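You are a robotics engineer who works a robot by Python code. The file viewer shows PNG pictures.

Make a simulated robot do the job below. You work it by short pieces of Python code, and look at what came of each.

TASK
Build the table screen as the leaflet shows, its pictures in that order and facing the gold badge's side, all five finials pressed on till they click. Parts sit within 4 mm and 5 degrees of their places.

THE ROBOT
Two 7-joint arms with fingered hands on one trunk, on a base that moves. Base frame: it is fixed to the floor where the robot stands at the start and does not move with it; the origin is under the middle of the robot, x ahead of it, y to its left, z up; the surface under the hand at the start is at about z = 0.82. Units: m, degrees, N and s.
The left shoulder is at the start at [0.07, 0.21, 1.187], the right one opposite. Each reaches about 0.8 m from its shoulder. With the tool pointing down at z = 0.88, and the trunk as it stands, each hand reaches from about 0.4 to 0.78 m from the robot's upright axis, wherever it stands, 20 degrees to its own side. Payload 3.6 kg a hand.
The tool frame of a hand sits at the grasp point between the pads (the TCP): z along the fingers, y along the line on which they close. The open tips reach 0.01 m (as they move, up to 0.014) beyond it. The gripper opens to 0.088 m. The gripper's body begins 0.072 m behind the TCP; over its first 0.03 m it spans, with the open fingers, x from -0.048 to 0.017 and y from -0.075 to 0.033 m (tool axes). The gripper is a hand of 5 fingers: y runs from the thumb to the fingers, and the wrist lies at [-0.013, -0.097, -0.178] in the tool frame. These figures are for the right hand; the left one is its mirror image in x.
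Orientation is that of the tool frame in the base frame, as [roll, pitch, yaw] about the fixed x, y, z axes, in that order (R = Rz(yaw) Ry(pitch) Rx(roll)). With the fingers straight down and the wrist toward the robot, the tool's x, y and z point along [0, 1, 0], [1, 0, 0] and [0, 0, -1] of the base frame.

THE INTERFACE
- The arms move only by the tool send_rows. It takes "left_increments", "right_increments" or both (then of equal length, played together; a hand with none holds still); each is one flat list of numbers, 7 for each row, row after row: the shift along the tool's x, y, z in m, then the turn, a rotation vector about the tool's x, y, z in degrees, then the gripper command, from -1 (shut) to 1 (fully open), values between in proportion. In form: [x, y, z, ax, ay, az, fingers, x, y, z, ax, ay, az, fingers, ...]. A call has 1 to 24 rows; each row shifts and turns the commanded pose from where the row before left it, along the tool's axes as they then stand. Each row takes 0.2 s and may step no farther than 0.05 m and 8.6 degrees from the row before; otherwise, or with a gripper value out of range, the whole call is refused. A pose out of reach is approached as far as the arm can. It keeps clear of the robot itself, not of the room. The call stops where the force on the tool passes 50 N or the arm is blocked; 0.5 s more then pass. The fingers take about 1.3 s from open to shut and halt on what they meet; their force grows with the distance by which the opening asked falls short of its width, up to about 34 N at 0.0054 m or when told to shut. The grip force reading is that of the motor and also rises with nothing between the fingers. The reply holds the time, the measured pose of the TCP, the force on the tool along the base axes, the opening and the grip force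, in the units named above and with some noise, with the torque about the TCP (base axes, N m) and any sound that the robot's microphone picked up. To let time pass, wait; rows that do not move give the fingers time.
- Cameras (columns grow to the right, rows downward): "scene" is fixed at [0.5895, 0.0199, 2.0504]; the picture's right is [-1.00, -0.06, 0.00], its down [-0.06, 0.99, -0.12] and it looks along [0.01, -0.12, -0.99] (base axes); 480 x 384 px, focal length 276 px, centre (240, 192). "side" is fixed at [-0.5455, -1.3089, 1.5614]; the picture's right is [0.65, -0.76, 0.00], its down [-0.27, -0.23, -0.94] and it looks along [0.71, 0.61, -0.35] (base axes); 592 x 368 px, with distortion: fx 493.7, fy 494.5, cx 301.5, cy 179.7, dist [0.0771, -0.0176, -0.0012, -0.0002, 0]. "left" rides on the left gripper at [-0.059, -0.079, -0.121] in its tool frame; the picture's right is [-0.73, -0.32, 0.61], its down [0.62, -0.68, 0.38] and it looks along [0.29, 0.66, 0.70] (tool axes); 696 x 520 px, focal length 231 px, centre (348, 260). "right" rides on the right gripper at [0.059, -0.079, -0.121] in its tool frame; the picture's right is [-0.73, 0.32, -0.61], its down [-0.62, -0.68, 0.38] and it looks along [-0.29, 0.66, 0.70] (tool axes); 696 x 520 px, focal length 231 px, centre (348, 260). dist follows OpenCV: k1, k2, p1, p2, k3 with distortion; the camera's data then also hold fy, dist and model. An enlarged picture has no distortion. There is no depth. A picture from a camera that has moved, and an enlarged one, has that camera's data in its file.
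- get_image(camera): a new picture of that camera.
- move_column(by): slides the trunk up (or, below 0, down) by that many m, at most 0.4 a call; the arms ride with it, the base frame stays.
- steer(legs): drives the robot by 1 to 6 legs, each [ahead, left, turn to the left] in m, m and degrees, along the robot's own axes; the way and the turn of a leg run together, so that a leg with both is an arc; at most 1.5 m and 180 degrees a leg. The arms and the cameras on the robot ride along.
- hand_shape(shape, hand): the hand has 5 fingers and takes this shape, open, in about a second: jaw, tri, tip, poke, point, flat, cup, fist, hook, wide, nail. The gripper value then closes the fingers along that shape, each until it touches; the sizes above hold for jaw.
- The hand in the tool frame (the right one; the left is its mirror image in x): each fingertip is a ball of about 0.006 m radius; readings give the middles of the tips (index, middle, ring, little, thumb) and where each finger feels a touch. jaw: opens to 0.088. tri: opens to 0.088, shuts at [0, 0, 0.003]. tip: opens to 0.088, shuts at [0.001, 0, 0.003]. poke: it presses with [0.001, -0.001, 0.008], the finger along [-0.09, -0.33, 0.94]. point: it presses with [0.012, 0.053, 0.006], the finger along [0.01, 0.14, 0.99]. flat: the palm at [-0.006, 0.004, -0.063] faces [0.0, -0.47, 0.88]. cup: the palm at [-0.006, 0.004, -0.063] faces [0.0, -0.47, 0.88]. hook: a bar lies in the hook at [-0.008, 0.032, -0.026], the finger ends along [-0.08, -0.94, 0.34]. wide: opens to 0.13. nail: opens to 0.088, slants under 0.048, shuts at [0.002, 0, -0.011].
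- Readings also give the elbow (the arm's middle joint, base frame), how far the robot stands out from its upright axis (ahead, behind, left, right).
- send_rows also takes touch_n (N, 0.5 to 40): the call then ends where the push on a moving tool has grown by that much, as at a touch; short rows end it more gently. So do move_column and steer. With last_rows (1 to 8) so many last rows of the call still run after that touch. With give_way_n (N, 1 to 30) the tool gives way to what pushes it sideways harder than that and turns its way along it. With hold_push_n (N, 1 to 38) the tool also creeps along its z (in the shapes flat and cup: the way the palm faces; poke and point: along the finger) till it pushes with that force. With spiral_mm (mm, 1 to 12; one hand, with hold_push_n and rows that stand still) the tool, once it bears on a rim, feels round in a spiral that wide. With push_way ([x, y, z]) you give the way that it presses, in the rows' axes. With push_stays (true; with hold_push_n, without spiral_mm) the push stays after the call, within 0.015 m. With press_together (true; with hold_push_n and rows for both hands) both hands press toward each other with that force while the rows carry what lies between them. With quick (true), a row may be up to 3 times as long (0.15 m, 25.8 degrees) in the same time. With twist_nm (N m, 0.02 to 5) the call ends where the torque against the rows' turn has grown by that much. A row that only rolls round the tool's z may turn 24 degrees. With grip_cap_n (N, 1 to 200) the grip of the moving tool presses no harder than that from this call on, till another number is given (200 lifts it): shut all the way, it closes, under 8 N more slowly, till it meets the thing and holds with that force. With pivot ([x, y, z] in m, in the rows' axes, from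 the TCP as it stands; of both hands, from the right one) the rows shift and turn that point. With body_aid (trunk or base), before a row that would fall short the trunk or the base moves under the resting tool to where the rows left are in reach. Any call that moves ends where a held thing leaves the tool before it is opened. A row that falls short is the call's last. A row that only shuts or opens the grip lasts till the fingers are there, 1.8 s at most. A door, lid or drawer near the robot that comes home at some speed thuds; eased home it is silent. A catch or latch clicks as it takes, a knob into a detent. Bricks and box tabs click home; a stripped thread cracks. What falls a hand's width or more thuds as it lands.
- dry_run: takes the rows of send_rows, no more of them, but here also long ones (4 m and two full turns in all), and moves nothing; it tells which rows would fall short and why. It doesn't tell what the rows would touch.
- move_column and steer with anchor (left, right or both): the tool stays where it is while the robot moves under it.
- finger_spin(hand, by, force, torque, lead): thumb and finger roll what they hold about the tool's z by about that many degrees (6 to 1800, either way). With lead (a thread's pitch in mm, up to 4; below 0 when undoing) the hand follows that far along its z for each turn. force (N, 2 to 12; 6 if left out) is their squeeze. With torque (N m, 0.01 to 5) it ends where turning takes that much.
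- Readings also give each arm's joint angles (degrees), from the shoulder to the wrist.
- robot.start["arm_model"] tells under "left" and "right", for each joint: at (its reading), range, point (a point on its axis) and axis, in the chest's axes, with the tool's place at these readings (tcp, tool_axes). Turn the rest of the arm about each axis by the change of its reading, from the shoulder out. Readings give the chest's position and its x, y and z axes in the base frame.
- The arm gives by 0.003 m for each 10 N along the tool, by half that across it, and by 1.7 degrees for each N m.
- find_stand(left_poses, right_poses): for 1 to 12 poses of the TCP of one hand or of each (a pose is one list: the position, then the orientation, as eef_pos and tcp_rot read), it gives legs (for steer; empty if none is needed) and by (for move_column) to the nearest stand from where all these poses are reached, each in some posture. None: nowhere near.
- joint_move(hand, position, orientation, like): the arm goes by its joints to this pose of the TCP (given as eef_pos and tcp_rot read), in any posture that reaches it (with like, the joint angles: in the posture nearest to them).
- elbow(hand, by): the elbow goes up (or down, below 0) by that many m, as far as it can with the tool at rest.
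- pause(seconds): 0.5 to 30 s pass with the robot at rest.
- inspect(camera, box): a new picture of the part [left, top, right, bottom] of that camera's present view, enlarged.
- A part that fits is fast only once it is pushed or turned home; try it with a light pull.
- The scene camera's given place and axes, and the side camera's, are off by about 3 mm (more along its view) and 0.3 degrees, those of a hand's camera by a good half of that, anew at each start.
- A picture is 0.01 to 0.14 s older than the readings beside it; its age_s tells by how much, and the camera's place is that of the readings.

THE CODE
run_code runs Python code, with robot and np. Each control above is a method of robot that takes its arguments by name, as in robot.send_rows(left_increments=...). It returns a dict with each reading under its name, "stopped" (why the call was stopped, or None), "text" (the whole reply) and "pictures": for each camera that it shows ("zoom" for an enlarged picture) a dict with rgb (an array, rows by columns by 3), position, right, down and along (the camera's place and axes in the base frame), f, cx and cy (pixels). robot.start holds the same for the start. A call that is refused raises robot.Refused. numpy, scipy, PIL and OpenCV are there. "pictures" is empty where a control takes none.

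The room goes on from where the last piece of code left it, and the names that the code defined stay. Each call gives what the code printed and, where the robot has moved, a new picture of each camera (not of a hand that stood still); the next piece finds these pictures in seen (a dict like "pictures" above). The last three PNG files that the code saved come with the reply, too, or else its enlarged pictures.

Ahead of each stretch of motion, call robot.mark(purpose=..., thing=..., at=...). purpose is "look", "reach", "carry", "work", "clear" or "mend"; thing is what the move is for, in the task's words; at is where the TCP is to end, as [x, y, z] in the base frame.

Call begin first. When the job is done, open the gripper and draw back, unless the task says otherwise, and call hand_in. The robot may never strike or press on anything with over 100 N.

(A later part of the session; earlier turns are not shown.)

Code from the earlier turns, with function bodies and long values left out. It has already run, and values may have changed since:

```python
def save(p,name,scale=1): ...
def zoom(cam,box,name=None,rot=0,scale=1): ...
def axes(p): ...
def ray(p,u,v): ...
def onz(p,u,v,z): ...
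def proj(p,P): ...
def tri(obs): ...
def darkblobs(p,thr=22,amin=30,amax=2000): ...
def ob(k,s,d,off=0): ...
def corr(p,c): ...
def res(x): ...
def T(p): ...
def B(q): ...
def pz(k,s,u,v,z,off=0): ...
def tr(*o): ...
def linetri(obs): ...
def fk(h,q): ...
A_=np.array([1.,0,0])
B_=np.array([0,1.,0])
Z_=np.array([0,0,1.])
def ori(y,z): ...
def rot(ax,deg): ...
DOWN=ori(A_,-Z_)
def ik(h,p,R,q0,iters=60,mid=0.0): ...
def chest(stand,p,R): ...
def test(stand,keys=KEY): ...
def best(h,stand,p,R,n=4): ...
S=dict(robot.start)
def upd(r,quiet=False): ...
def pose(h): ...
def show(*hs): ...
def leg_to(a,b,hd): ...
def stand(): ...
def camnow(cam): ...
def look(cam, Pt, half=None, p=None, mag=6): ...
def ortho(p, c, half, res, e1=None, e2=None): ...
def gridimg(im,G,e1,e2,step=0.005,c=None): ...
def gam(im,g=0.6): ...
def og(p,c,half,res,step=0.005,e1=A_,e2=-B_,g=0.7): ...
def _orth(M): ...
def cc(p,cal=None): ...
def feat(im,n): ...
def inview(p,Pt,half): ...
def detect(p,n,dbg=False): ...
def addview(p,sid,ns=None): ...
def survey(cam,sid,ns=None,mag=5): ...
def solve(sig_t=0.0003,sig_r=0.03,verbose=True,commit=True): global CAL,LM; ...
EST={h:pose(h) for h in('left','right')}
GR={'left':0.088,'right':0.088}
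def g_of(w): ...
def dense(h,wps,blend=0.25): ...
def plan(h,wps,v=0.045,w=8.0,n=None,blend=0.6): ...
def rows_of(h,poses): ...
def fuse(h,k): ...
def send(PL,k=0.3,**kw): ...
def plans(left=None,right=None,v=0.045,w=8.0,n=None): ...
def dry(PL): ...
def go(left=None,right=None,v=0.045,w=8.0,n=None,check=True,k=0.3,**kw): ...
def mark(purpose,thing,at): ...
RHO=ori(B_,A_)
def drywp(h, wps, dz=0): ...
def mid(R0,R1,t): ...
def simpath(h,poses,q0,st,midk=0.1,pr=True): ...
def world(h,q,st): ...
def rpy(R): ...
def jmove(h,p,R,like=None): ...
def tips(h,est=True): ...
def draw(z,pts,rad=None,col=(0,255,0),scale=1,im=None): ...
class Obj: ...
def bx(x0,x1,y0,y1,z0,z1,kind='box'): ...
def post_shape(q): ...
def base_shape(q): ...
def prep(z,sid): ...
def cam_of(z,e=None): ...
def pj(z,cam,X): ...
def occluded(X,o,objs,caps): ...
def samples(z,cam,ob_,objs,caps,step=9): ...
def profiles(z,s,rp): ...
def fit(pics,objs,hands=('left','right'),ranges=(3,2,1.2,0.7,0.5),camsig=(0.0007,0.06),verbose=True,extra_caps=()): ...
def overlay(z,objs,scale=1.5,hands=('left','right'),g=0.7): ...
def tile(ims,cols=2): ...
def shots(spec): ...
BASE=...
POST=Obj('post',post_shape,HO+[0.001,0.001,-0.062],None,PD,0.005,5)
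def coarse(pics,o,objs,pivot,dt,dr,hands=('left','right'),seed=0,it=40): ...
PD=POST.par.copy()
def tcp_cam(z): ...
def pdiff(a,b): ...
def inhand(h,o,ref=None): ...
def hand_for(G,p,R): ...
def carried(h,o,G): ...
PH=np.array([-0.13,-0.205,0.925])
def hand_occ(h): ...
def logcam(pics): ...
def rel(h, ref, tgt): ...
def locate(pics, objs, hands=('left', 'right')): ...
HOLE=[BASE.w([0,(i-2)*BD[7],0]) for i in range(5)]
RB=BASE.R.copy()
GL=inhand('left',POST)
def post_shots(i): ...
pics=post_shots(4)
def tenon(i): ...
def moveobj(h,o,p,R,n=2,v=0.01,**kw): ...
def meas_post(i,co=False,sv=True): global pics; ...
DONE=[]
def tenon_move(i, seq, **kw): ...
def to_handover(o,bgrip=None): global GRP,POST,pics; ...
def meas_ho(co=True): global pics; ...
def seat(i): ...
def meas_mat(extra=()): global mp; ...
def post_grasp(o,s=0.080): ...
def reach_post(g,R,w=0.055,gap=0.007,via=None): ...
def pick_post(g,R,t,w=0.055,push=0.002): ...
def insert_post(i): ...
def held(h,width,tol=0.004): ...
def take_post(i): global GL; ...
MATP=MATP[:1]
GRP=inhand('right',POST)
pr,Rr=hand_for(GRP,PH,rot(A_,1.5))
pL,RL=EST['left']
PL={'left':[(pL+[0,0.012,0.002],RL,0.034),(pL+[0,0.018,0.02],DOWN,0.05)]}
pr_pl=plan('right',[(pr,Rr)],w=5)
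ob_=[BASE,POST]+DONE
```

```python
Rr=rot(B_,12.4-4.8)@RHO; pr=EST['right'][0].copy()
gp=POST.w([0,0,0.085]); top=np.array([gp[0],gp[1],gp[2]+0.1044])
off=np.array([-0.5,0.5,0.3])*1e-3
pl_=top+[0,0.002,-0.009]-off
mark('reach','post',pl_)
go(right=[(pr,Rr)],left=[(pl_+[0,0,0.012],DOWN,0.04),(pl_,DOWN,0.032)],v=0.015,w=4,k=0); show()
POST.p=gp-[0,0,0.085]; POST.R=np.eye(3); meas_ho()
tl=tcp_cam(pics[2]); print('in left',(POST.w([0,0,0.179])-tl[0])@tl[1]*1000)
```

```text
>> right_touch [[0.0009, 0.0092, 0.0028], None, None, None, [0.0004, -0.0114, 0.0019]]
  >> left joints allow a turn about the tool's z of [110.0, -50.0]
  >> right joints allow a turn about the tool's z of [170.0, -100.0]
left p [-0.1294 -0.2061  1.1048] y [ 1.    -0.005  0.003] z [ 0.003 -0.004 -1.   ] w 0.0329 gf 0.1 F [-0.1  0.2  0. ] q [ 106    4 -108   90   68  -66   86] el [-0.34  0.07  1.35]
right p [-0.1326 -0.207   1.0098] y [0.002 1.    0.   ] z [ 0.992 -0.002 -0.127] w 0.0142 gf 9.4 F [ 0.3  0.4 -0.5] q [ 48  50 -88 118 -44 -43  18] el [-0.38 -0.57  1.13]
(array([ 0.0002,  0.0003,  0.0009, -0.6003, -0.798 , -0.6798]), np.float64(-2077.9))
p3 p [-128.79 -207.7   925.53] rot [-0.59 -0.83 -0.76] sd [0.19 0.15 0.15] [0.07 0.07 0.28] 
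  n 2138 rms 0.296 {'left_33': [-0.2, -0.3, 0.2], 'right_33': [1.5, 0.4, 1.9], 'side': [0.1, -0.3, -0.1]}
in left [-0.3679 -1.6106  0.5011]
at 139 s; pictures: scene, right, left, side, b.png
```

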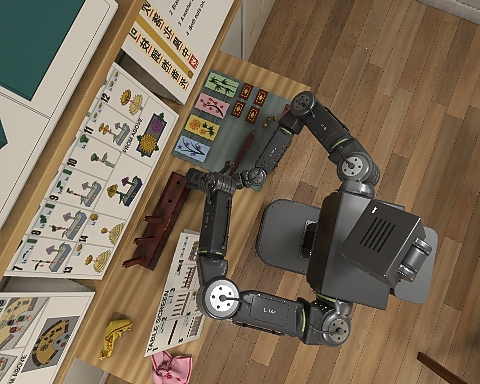

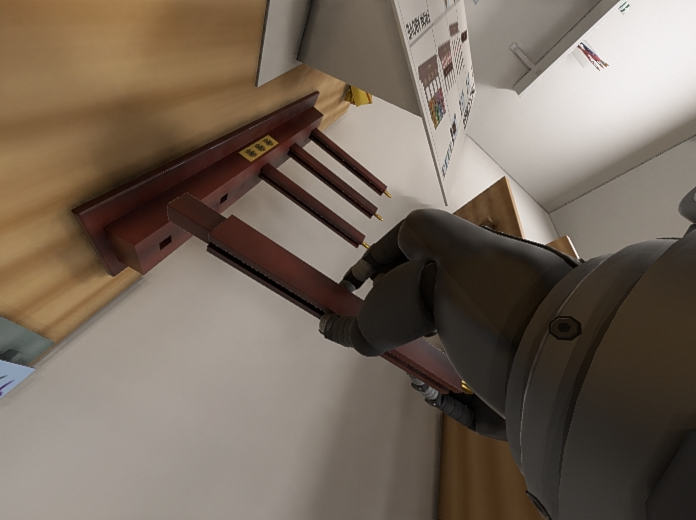

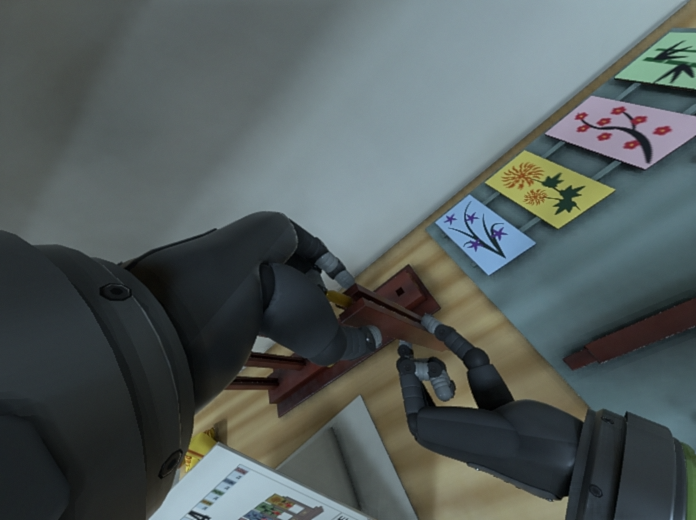

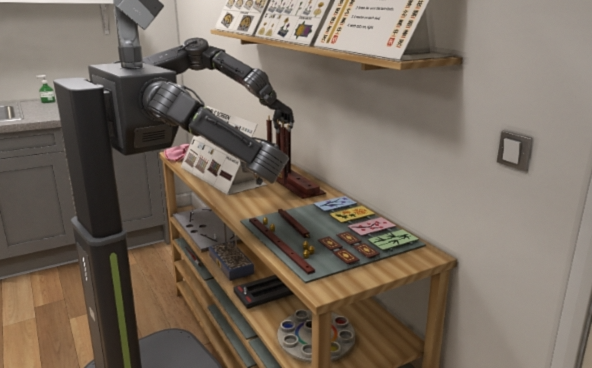

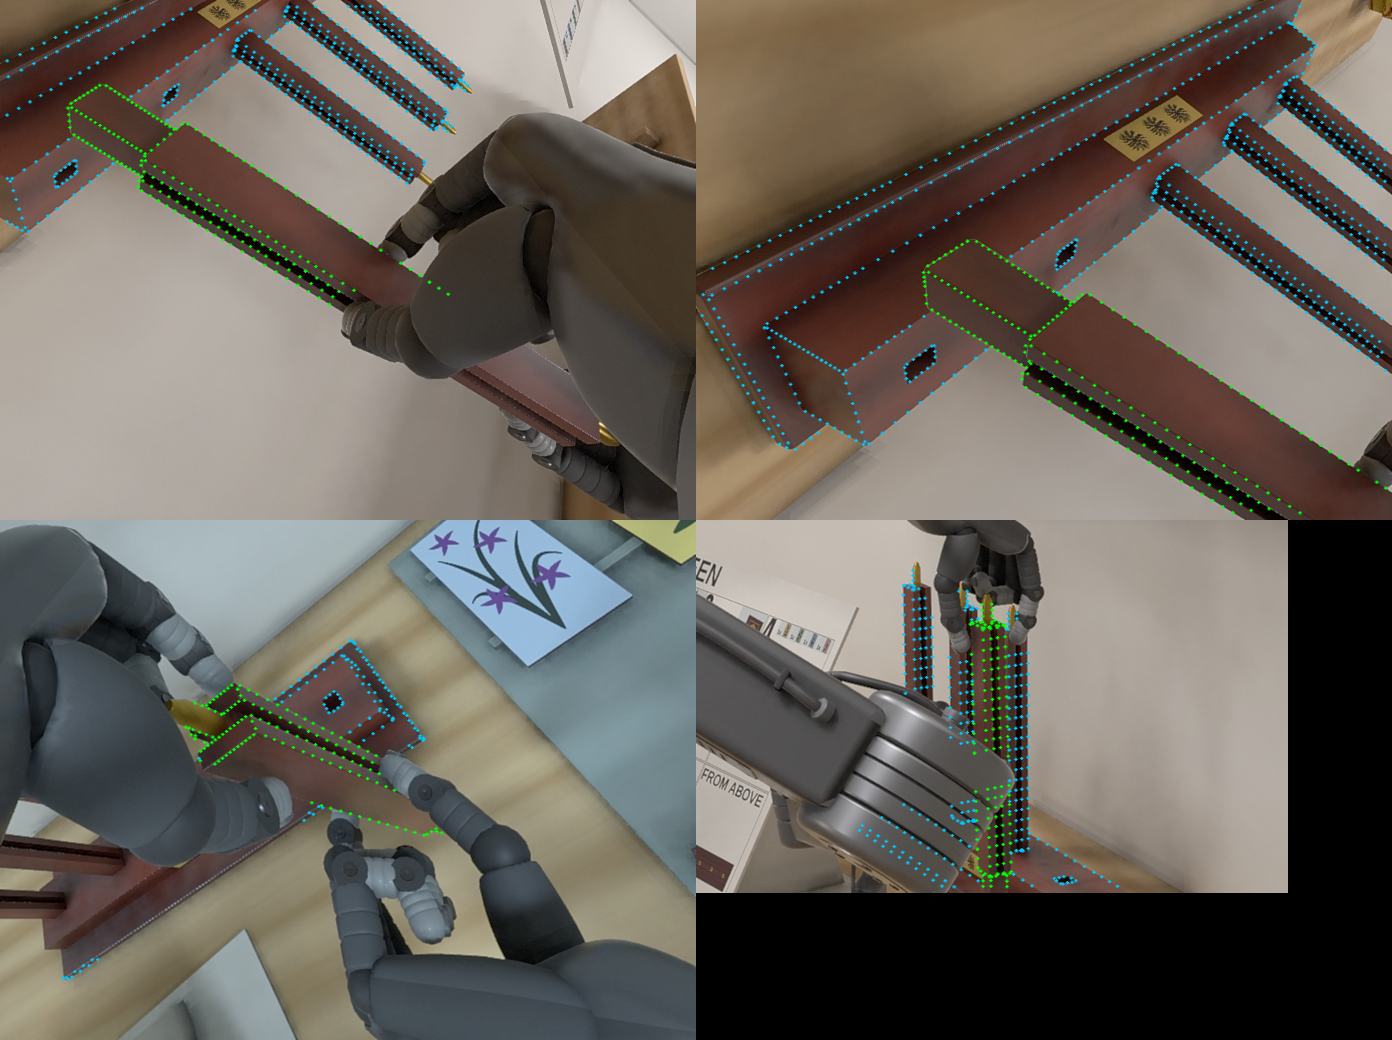

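```python
def finish_take(i,cap=14):
    global GL
    p,R=EST['left']; send({'left':[(p,R,0.0)]*2},k=0,grip_cap_n=cap); show('left')
    if not held('left',0.018): print('bad grip'); return False
    GL=inhand('left',POST)
    ob_=(np.array([-0.174,-0.205,EST['right'][0][2]]),RHO)
    mark('clear','post',ob_[0])
    send({'right':[(EST['right'][0],EST['right'][1],0.042)]+[(p,R,0.042) for p,R,w in plan('right',[ob_],v=0.03)]})
    pl,Rl=hand_for(GL,HOLE[i]+[0,0,0.026+0.009],RB); GR['left']=0.0; p0=EST['left'][0]
    mark('carry','post',pl)
    wp=[([pl[0]-0.035,pl[1]-0.2*(pl[1]-p0[1]),pl[2]+0.022],Rl),(pl,Rl)]
    go(left=wp); show('left'); carried('left',POST,GL); meas_post(i,co=True); logcam(pics); return True
if finish_take(1):
    if insert_post(1): seat(1)
```

```text
>> left_mean force [0.16, -0.25, 0.21]
  >> left_touch [[0.0001, 0.009, 0.0034], None, None, None, [-0.0003, -0.0097, 0.0014]]
  >> right_mean force [0.16, 0.18, -0.43]
  >> right_touch [[0.0012, 0.0099, 0.0034], None, None, None, [0.001, -0.011, 0.0018]]
  >> left joints allow a turn about the tool's z of [110.0, -50.0]
left p [-0.1294 -0.2064  1.1048] y [ 1.    -0.005  0.003] z [ 0.003 -0.004 -1.   ] w 0.0118 gf 13.8 F [0.6 0.1 0.2] q [ 106    4 -108   90   68  -66   86] el [-0.34  0.07  1.35]
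  >> left_touch [[-0.001, 0.0086, 0.0032], None, None, None, [0.0005, -0.0107, 0.0017]]
  >> right joints allow a turn about the tool's z of [160.0, -60.0]
  >> left_touch [[-0.0014, 0.0085, 0.0025], None, None, None, [-0.002, -0.0094, 0.0022]]
  >> left joints allow a turn about the tool's z of [50.0, -50.0]
left p [ 0.0001 -0.0882  1.0718] y [ 1.     0.016 -0.014] z [-0.014  0.007 -1.   ] w 0.0122 gf 13.9 F [ 0.4 -0.3 -0.3] q [  97    6 -109   57   77  -53   53] el [-0.34  0.08  1.3 ]
p3 p [ -8.23 -90.29 891.78] rot [0.4  2.62 4.9 ] sd [0.06 0.07 0.07] [0.05 0.05 0.22] 
  n 2864 rms 0.267 {'left_34': [-0.4, -0.3, 0.3], 'right_34': [1.4, 0.8, 1.7], 'side': [-0.1, -0.2, 0.1]}
tenon (array([-7.95, -1.84,  9.27]), array([0.41, 2.59, 4.83]))
  >> left_touch [[-0.0013, 0.008, 0.0032], None, None, None, [-0.0021, -0.0096, 0.0019]]
  >> left joints allow a turn about the tool's z of [50.0, -60.0]
p3 p [ -2.78 -85.37 884.51] rot [ 0.56  0.62 -0.18] sd [0.06 0.06 0.08] [0.05 0.05 0.21] 
  n 2781 rms 0.266 {'left_35': [0.4, -1.8, 0.1], 'right_35': [1.5, 0.6, 1.7], 'side': [-0.1, -0.3, 0.1]}
tenon (array([-1.59,  3.19,  1.98]), array([ 0.56,  0.59, -0.25]))
  >> left_touch [[-0.0004, 0.0082, 0.0036], None, None, None, [-0.0032, -0.0104, 0.0026]]
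  >> left joints allow a turn about the tool's z of [60.0, -60.0]
p3 p [ -1.49 -87.76 883.41] rot [ 0.13  0.11 -0.23] sd [0.07 0.06 0.08] [0.05 0.05 0.22] 
  n 2787 rms 0.268 {'left_36': [1.2, -0.6, -0.5], 'right_36': [1.6, 0.6, 1.7], 'side': [-0.1, -0.3, 0.1]}
tenon (array([-0.06,  0.61,  0.88]), array([ 0.13,  0.08, -0.3 ]))
STOPPED: stopped in row 6 (left hand): the force on the tool changed by as much as was asked; the commanded pose now lies on the row's line, as far along as the tool got
  >> left_touch [[0.0003, 0.0082, 0.0028], None, None, None, [-0.0015, -0.0096, 0.0024]]
  >> left joints allow a turn about the tool's z of [60.0, -60.0]
  >> stopped in row 6 (left hand) the force on the tool changed by as much as was asked; the commanded pose now lies on the row's line, as far along as the tool got
left p [-0.0007 -0.0875  1.0609] y [ 0.998 -0.059  0.037] z [ 0.036 -0.004 -0.999] w 0.0118 gf 14.7 F [-0.5  1.   2. ] q [  96    9 -109   62   73  -49   53] el [-0.34  0.1   1.3 ]
p3 p [ -1.26 -86.4  882.51] rot [ 0.79  0.35 -1.08] sd [0.07 0.07 0.09] [0.05 0.05 0.21] 
  n 2766 rms 0.262 {'left_37': [-1.1, -0.1, 1.0], 'right_37': [1.5, 1.0, 2.0], 'side': [-0.1, -0.3, 0.1]}
tenon (array([ 0.06,  2.27, -0.02]), array([ 0.8 ,  0.32, -1.15]))
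at 148 s; pictures: scene, right, left, side, b.png
```

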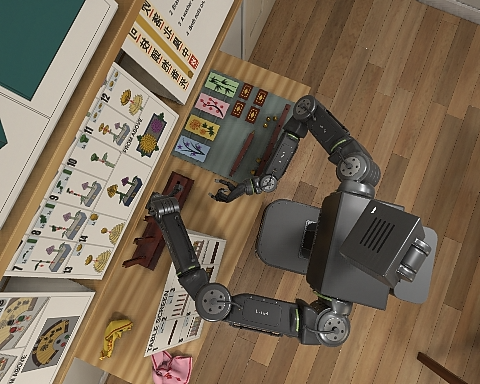

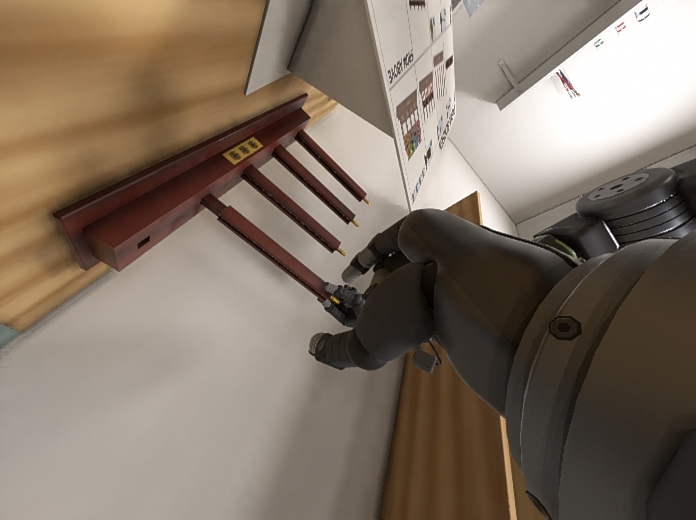

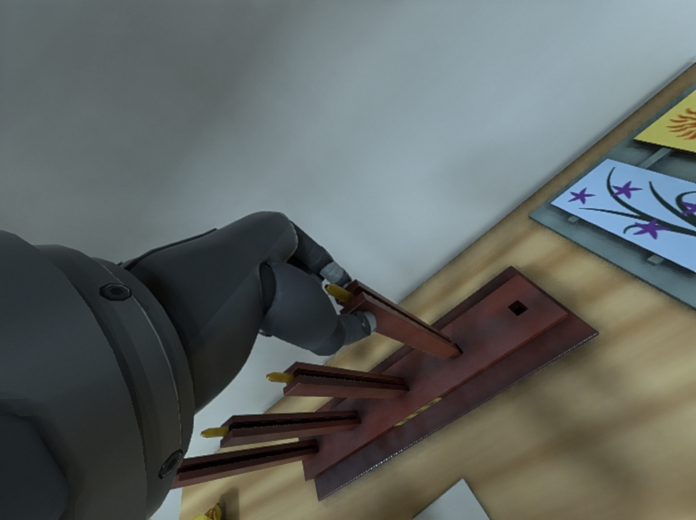

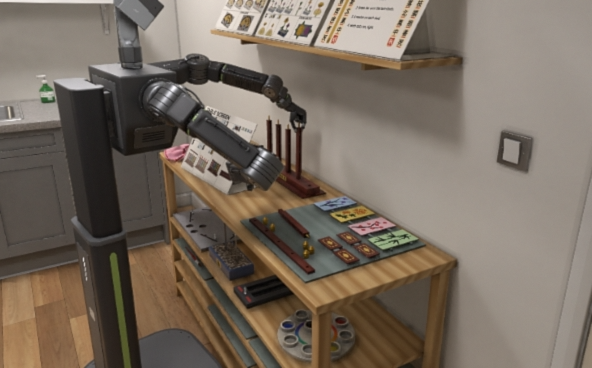

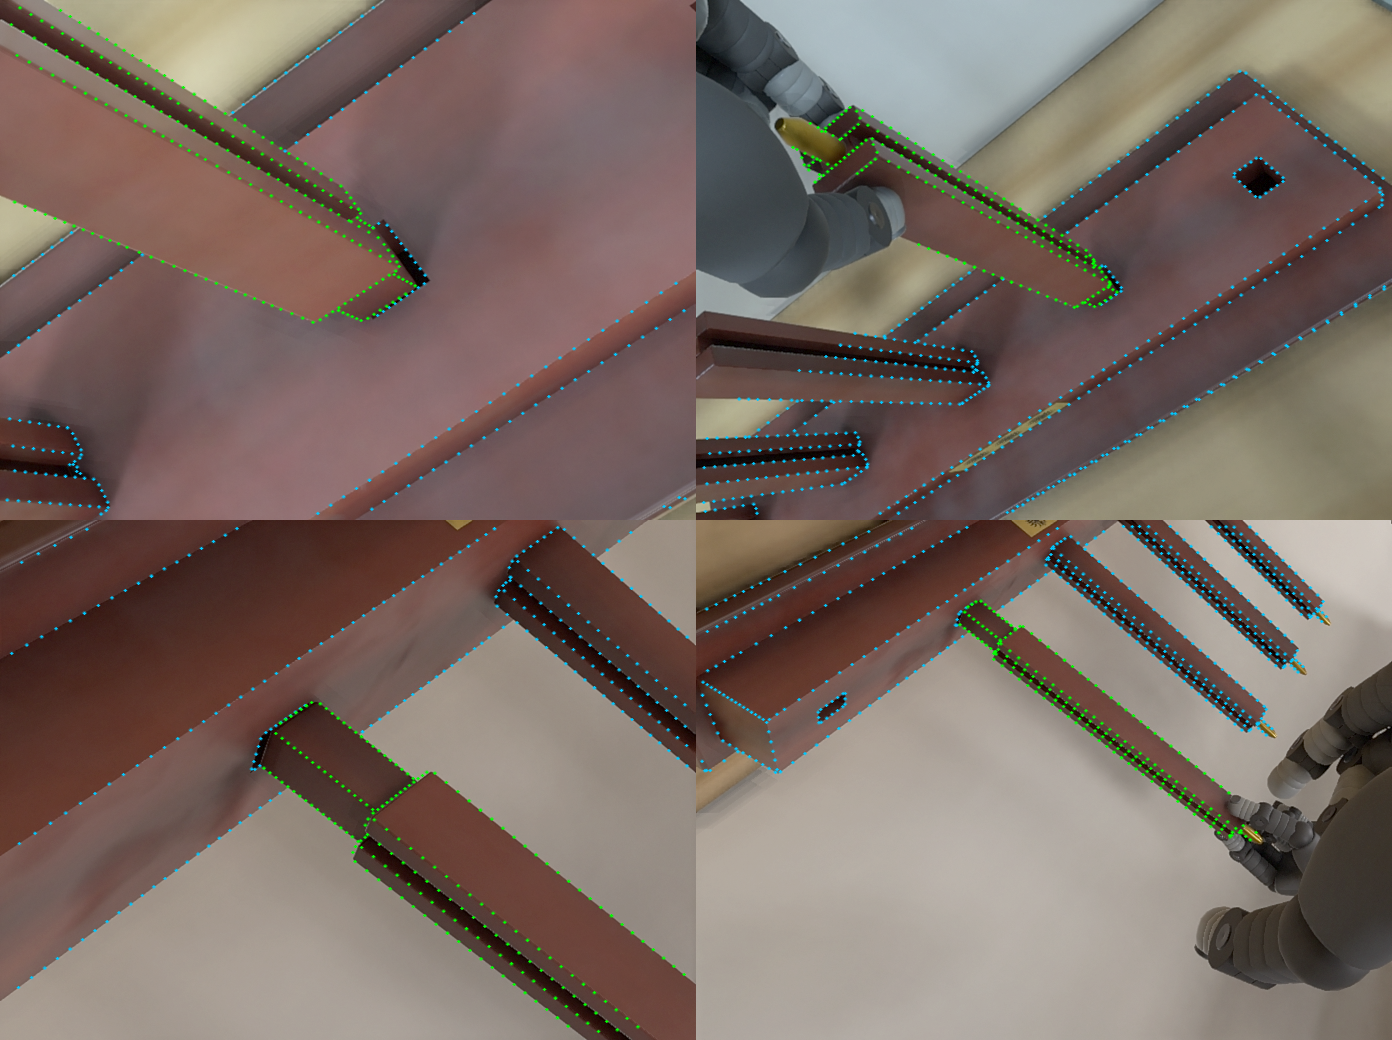

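```python
def retry_post(i,**kw):
    mark('mend','post',EST['left'][0])
    G=inhand('left',POST); p,R=EST['left']
    ph,Rh=hand_for(G,HOLE[i]+[0,0,PD[6]+0.0022],RB)
    send({'left':[(p+[0,0,0.002],R,0.0),((p+ph)/2+[0,0,0.001],mid(R,Rh,0.5),0.0),(ph,Rh,0.0)]},k=0,**kw); carried('left',POST,G)
    meas_post(i,co=True); e,a=tenon(i)
    mark('work','post',EST['left'][0]-[0,0,0.027])
    if abs(e[:2]).max()>1.2 or abs(a[2])>1.5:
        moveobj('left',POST,HOLE[i]+[0,0,PD[6]+0.0012],RB,n=2); meas_post(i,co=True); e,a=tenon(i)
    tenon_move(i,[(0.05,0,max(e[2],0.6)),(0.05,0,0.4),(0.05,0,-1),(0.05,0,-3),(0.05,0,-5),(0.05,0,-7)],touch_n=4); show('left')
    meas_post(i,co=True); e,a=tenon(i); return e[2]<-4
if retry_post(1,grip_cap_n=26): seat(1)
```

```text
>> left_touch [[0.0001, 0.0074, 0.003], None, None, None, [0.0027, -0.0102, 0.0022]]
  >> left joints allow a turn about the tool's z of [60.0, -60.0]
p3 p [ -2.5  -84.72 885.43] rot [0.37 0.28 2.72] sd [0.09 0.08 0.1 ] [0.06 0.07 0.32] 
  n 2535 rms 0.308 {'left_38': [-0.2, 0.0, 0.7], 'right_38': [1.7, 1.2, 1.9], 'side': [-0.1, -0.2, 0.1]}
tenon (array([-1.16,  3.75,  2.9 ]), array([0.37, 0.25, 2.65]))
  >> left_touch [[-0.0011, 0.0081, 0.0028], None, None, None, [0.0012, -0.0095, 0.0019]]
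  >> left joints allow a turn about the tool's z of [60.0, -60.0]
p3 p [  2.35 -88.07 882.78] rot [  0.44  -1.7  -12.08] sd [0.07 0.07 0.08] [0.05 0.05 0.21] 
  n 2797 rms 0.271 {'left_39': [-0.5, -1.1, 0.8], 'right_39': [1.7, 1.1, 1.9], 'side': [-0.1, -0.1, 0.1]}
tenon (array([4.6 , 0.35, 0.26]), array([  0.44,  -1.73, -12.15]))
Traceback (most recent call last):
  File "code67", line 13, in <module>
    if retry_post(1,grip_cap_n=26): seat(1)
       ~~~~~~~~~~^^^^^^^^^^^^^^^^^
  File "code67", line 11, in retry_post
    tenon_move(i,[(0.05,0,max(e[2],0.6)),(0.05,0,0.4),(0.05,0,-1),(0.05,0,-3),(0.05,0,-5),(0.05,0,-7)],touch_n=4); show('left')
    ~~~~~~~~~~^^^^^^^^^^^^^^^^^^^^^^^^^^^^^^^^^^^^^^^^^^^^^^^^^^^^^^^^^^^^^^^^^^^^^^^^^^^^^^^^^^^^^^^^^^^^^^^^^^^
  File "code43", line 7, in tenon_move
    r=send({'left':PL},k=0,**kw)
  File "code21", line 35, in send
    r=upd(robot.send_rows(**{h+'_increments':rows_of(h,v[i:i+24]) for h,v in PL.items()},**kw))
          ~~~~~~~~~~~~~~~^^^^^^^^^^^^^^^^^^^^^^^^^^^^^^^^^^^^^^^^^^^^^^^^^^^^^^^^^^^^^^^^^^^^^
Refused: row 1 steps farther than a row can; nothing moved
at 150 s; pictures: scene, side, b.png
```

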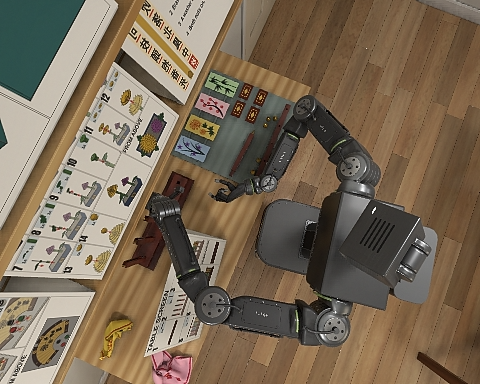

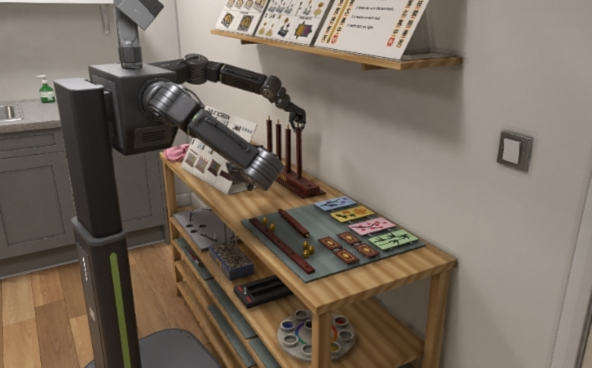

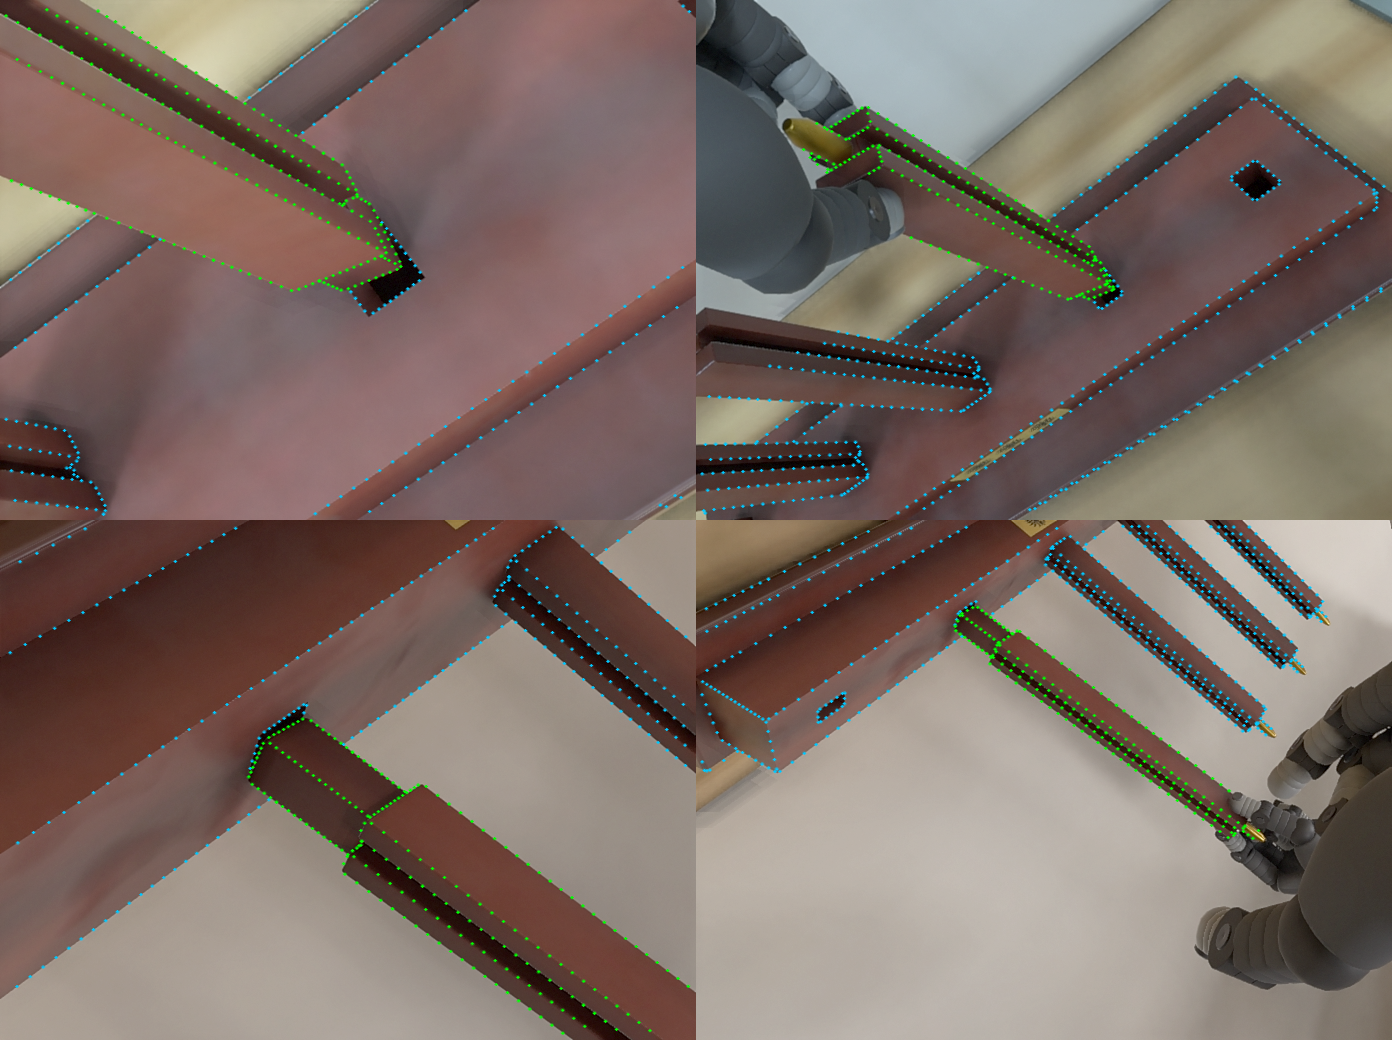

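```python
mark('mend','post',EST['left'][0])
G=inhand('left',POST); p,R=EST['left']
ph,Rh=hand_for(G,HOLE[1]+[0,0,PD[6]+0.0025],rot(Z_,-2.5)@RB)
send({'left':[(p+[0,0,0.002],R,0.0),((p+ph)/2+[0,0,0.001],mid(R,Rh,0.5),0.0),(ph,Rh,0.0)]},k=0); carried('left',POST,G)
meas_post(1,co=True); show('left'); print(S['left_fingertips'])
upd(robot.pause(seconds=0.6)); meas_post(1,co=True); print(S['left_fingertips'])
```

```text
>> left_touch [[-0.0009, 0.0085, 0.0042], None, None, None, [-0.0011, -0.0096, 0.0023]]
  >> left joints allow a turn about the tool's z of [60.0, -50.0]
p3 p [ -0.74 -94.57 885.26] rot [-1.31  0.05  5.66] sd [0.06 0.06 0.07] [0.05 0.05 0.22] 
  n 2789 rms 0.272 {'left_40': [0.5, -1.1, 0.4], 'right_40': [1.8, 1.0, 1.9], 'side': [-0.1, -0.3, 0.1]}
tenon (array([ 0.72, -6.86,  2.73]), array([-1.31,  0.02,  5.6 ]))
left p [-0.0013 -0.0877  1.0635] y [0.997 0.079 0.019] z [ 0.022 -0.03  -0.999] w 0.0101 gf 26.4 F [-0.5  0.4 -0.5] q [  96    8 -108   61   71  -53   61] el [-0.34  0.1   1.3 ]
[[-0.0003, 0.01, 0.0029], [0.0065, -0.0021, -0.0494], [0.0217, -0.0037, -0.0549], [0.0304, -0.005, -0.0588], [-0.0008, -0.0132, 0.002]]
  >> left_mean force [-0.08, 0.15, -0.13]
  >> left_touch [[-0.0009, 0.0085, 0.0033], None, None, None, [-0.0009, -0.0098, 0.002]]
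  >> right_mean force [-0.15, 0.0, 0.0]
p3 p [ -0.83 -95.03 885.27] rot [-1.49  0.09  6.98] sd [0.06 0.06 0.07] [0.05 0.05 0.22] 
  n 2784 rms 0.267 {'left_41': [0.4, -1.3, 0.5], 'right_41': [1.8, 1.1, 1.9], 'side': [-0.1, -0.2, 0.1]}
tenon (array([ 0.63, -7.4 ,  2.74]), array([-1.49,  0.06,  6.91]))
[[-0.0003, 0.01, 0.0029], [0.0065, -0.0021, -0.0494], [0.0217, -0.0037, -0.0549], [0.0304, -0.005, -0.0588], [-0.0008, -0.0132, 0.002]]
at 152 s; pictures: scene, left, side, b.png
```

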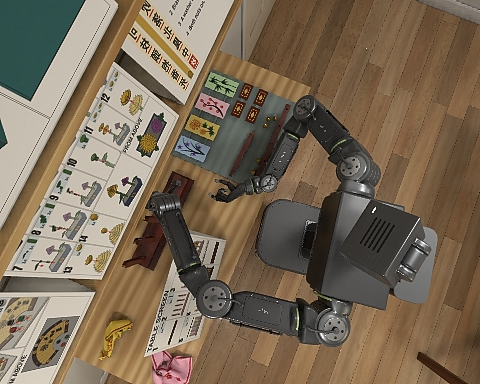

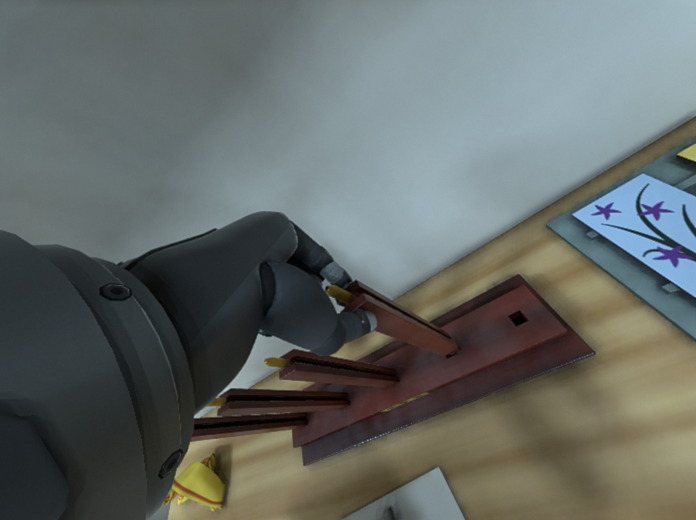

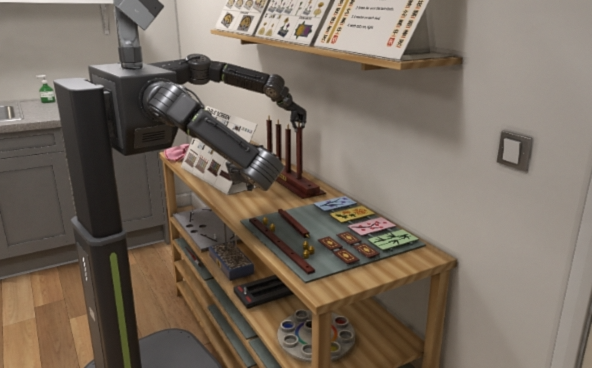

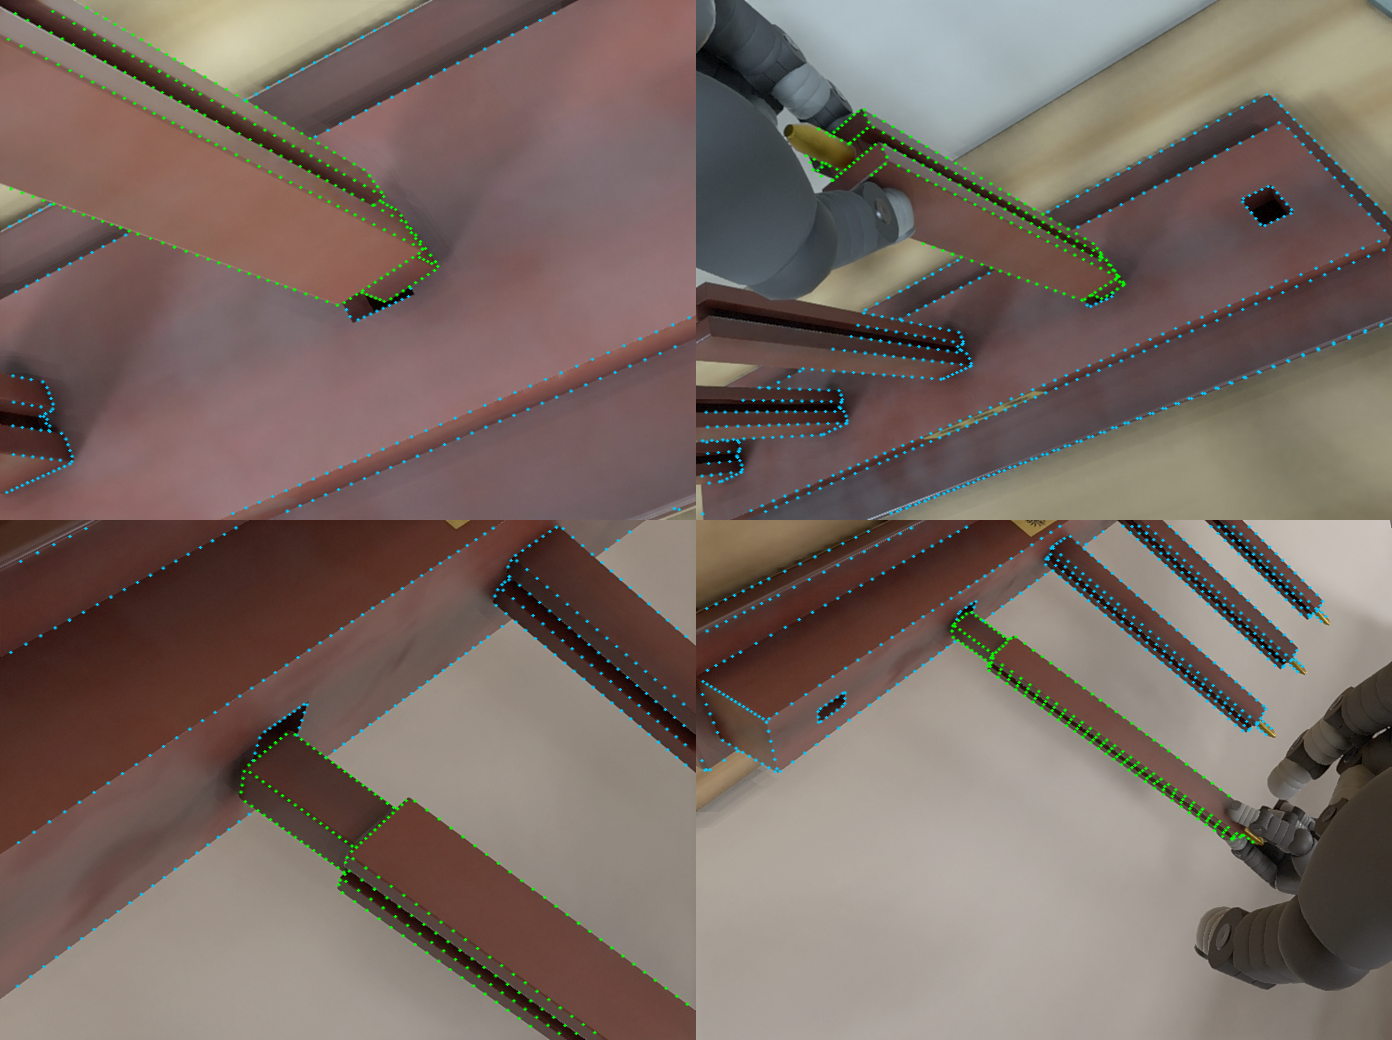

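```python
def settle_insert(i,tries=3,tol=(0.9,1.6)):
    for k in range(tries):
        e,a=tenon(i)
        if abs(e[:2]).max()<tol[0] and abs(a[2])<tol[1] and e[2]>0.3: break
        moveobj('left',POST,HOLE[i]+[0,0,PD[6]+0.0015],RB,n=2); meas_post(i,co=True)
    e,a=tenon(i)
    if not(abs(e[:2]).max()<tol[0]*1.4 and abs(a[2])<tol[1]*1.4): return False
    mark('work','post',EST['left'][0]-[0,0,0.027])
    tenon_move(i,[(0.05,0,0.9),(0.05,0,-0.3),(0.05,0,-2),(0.05,0,-4),(0.05,0,-7)],touch_n=4); show('left')
    meas_post(i,co=True); e,a=tenon(i); return e[2]<-4
if settle_insert(1): seat(1)
```

```text
>> left_touch [[-0.0013, 0.0075, 0.0029], None, None, None, [-0.0009, -0.0104, 0.0016]]
  >> left joints allow a turn about the tool's z of [60.0, -50.0]
p3 p [ -1.   -88.69 883.38] rot [-0.26 -0.19  0.09] sd [0.07 0.07 0.08] [0.05 0.05 0.22] 
  n 2800 rms 0.269 {'left_42': [-0.0, -1.5, -0.0], 'right_42': [1.8, 1.1, 1.9], 'side': [-0.1, -0.3, 0.1]}
tenon (array([ 0.56, -0.5 ,  0.84]), array([-0.26, -0.22,  0.02]))
  >> left_touch [[-0.0012, 0.0077, 0.0028], None, None, None, [-0.0008, -0.0105, 0.0013]]
  >> left joints allow a turn about the tool's z of [60.0, -50.0]
left p [-0.0006 -0.0862  1.0542] y [ 0.999 -0.042  0.026] z [ 0.026 -0.008 -1.   ] w 0.0101 gf 25.8 F [-0.2  0.8  0.8] q [  94    9 -108   61   72  -50   53] el [-0.34  0.1   1.29]
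p3 p [ -1.36 -88.49 875.8 ] rot [-0.16  0.06  0.28] sd [0.07 0.07 0.1 ] [0.05 0.05 0.21] 
  n 2706 rms 0.261 {'left_43': [-0.1, -0.5, -0.0], 'right_43': [1.8, 1.2, 2.0], 'side': [-0.1, -0.2, 0.1]}
tenon (array([ 0.09, -0.25, -6.73]), array([-0.15,  0.03,  0.21]))
  >> left_touch [[-0.001, 0.0078, 0.0035], None, None, None, [-0.0013, -0.0092, 0.0026]]
  >> left joints allow a turn about the tool's z of [50.0, -50.0]
left off plan by [ 0.6 -1.2  6.2] [-0.63 -0.56  0.06]
left p [-0.0005 -0.0877  1.035 ] y [ 0.999 -0.04   0.03 ] z [ 0.029 -0.012 -1.   ] w 0.0103 gf 25.9 F [ 0.3 -0.1 12.6] q [  93    8 -110   60   71  -47   54] el [-0.34  0.09  1.28]
  >> left joints allow a turn about the tool's z of [50.0, -50.0]
p3 p [ -1.5  -88.42 857.02] rot [-0.03  0.14 -0.4 ] sd [0.08 0.07 0.08] [0.05 0.05 0.21] 
  n 2494 rms 0.262 {'left_44': [0.4, -0.4, 0.2], 'right_44': [1.8, 1.1, 1.9], 'side': [-0.1, -0.3, 0.1]}
tenon (array([ -0.08,  -0.13, -25.52]), array([-0.03,  0.11, -0.46]))
at 159 s; pictures: scene, left, side, b.png
```

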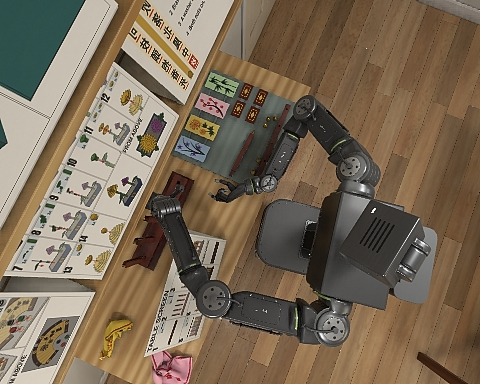

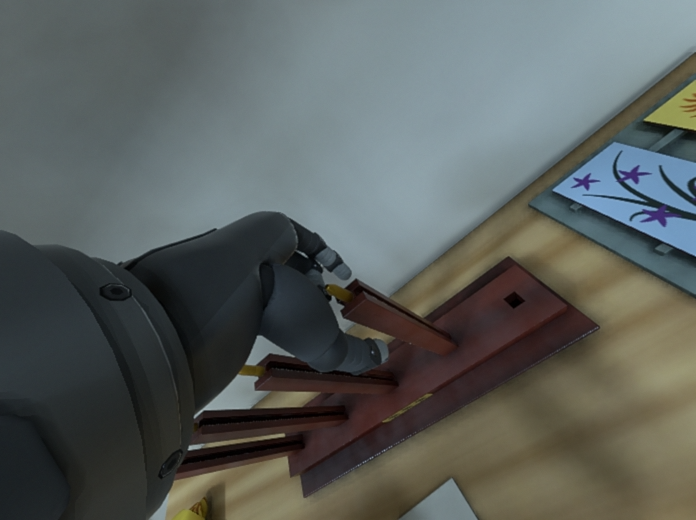

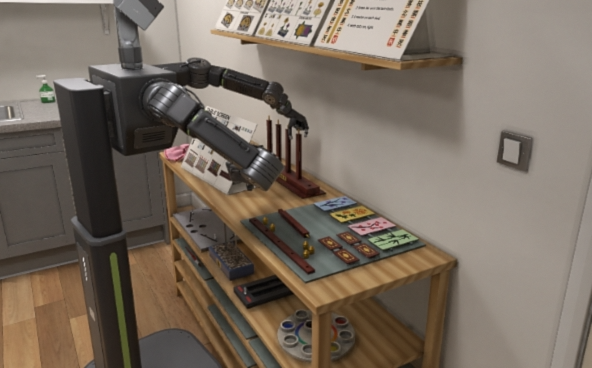

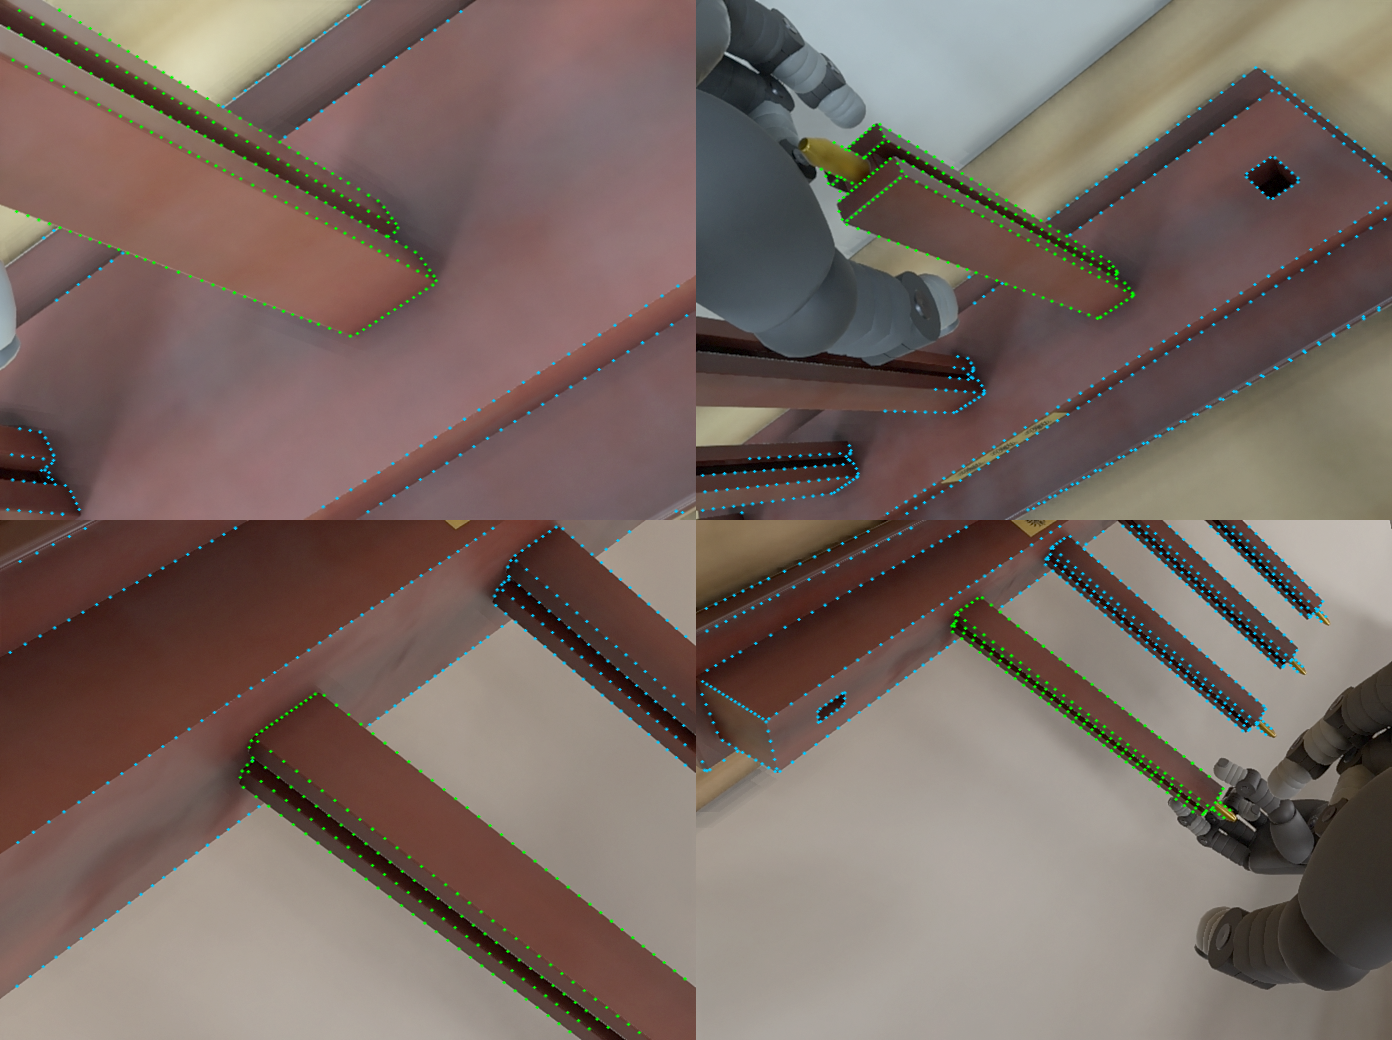

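```python
g,R=post_grasp(MATP[0],0.088); w=0.045; y=R[:,1]
t=reach_post(g,R,w=w,gap=0.0185)
r=go(right=[(t+[0,0,0.002],R)],v=0.008,touch_n=5,check=False)
send({'right':[(g+[0,0,0.002],R,0.026),(g+[0,0,0.002],R,0.0),(g+[0,0,0.002],R,0.0)]},grip_cap_n=14); show('right')
if held('right',0.020):
    to_handover(MATP[0])
    gp=POST.w([0,0,0.088]); top=POST.w([0,0,0.1894]); top[1]=(top[1]+gp[1])/2
    pl_=top+[0,0.002,-0.009]-off
    mark('reach','post',pl_)
    go(left=[(pl_+[0,0,0.014],DOWN,0.04),(pl_,DOWN,0.032)],v=0.02,k=0); meas_ho()
    tl=tcp_cam(pics[2]); print('in left',(POST.w([0,0,0.179])-tl[0])@tl[1]*1000)
```

```text
>> left joints allow a turn about the tool's z of [110.0, -50.0]
  >> right joints allow a turn about the tool's z of [20.0, -40.0]
  >> right joints allow a turn about the tool's z of [20.0, -40.0]
  >> left_mean force [0.21, -0.14, 0.21]
  >> right_mean force [0.17, -0.12, 1.0]
  >> right_touch [[0.0, 0.0086, 0.003], None, None, None, [0.0003, -0.0108, 0.0022]]
  >> right joints allow a turn about the tool's z of [20.0, -40.0]
right p [-0.2029 -0.4108  0.8392] y [ 0.998 -0.063  0.005] z [ 0.005  0.001 -1.   ] w 0.0137 gf 14.4 F [1.5 0.4 1.8] q [ 19  63 -57 114  12 -58  78] el [-0.47 -0.63  1.13]
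  >> right_touch [[0.001, 0.0085, 0.0023], None, None, None, [0.0004, -0.0106, 0.0015]]
  >> right joints allow a turn about the tool's z of [160.0, -100.0]
right p [-0.1314 -0.2041  1.013 ] y [0.01 1.   0.  ] z [ 1.    -0.01  -0.002] w 0.0126 gf 13.2 F [-0.4  0.4  0. ] q [ 46  48 -88 115 -55 -46  21] el [-0.38 -0.57  1.12]
(array([ 0.0003,  0.0001,  0.0019, -0.923 ,  0.1463, -3.5096]), np.float64(-1998.5))
p2 p [-129.2  -205.95  926.69] rot [-0.82 -0.12 -3.56] sd [0.17 0.13 0.13] [0.07 0.07 0.29] 
  n 2394 rms 0.303 {'left_45': [-0.6, 0.5, -0.1], 'right_45': [0.4, 1.2, 0.2], 'side': [0.1, -0.2, -0.1]}
  >> right_touch [[0.0012, 0.0087, 0.0031], None, None, None, [0.0009, -0.0115, 0.0023]]
  >> left joints allow a turn about the tool's z of [110.0, -50.0]
(array([-0.0001, -0.0003, -0.0004,  2.5213,  0.8769,  0.5138]), np.float64(-1890.3))
p2 p [-130.43 -202.31  925.9 ] rot [ 1.63  0.83 -3.68] sd [0.17 0.14 0.13] [0.07 0.07 0.28] 
  n 2258 rms 0.303 {'left_46': [-0.3, 0.5, -0.2], 'right_46': [2.3, 0.3, 1.9], 'side': [-0.0, -0.2, -0.0]}
in left [-5.1824  1.165   1.9237]
at 172 s; pictures: scene, right, left, side, b.png
```

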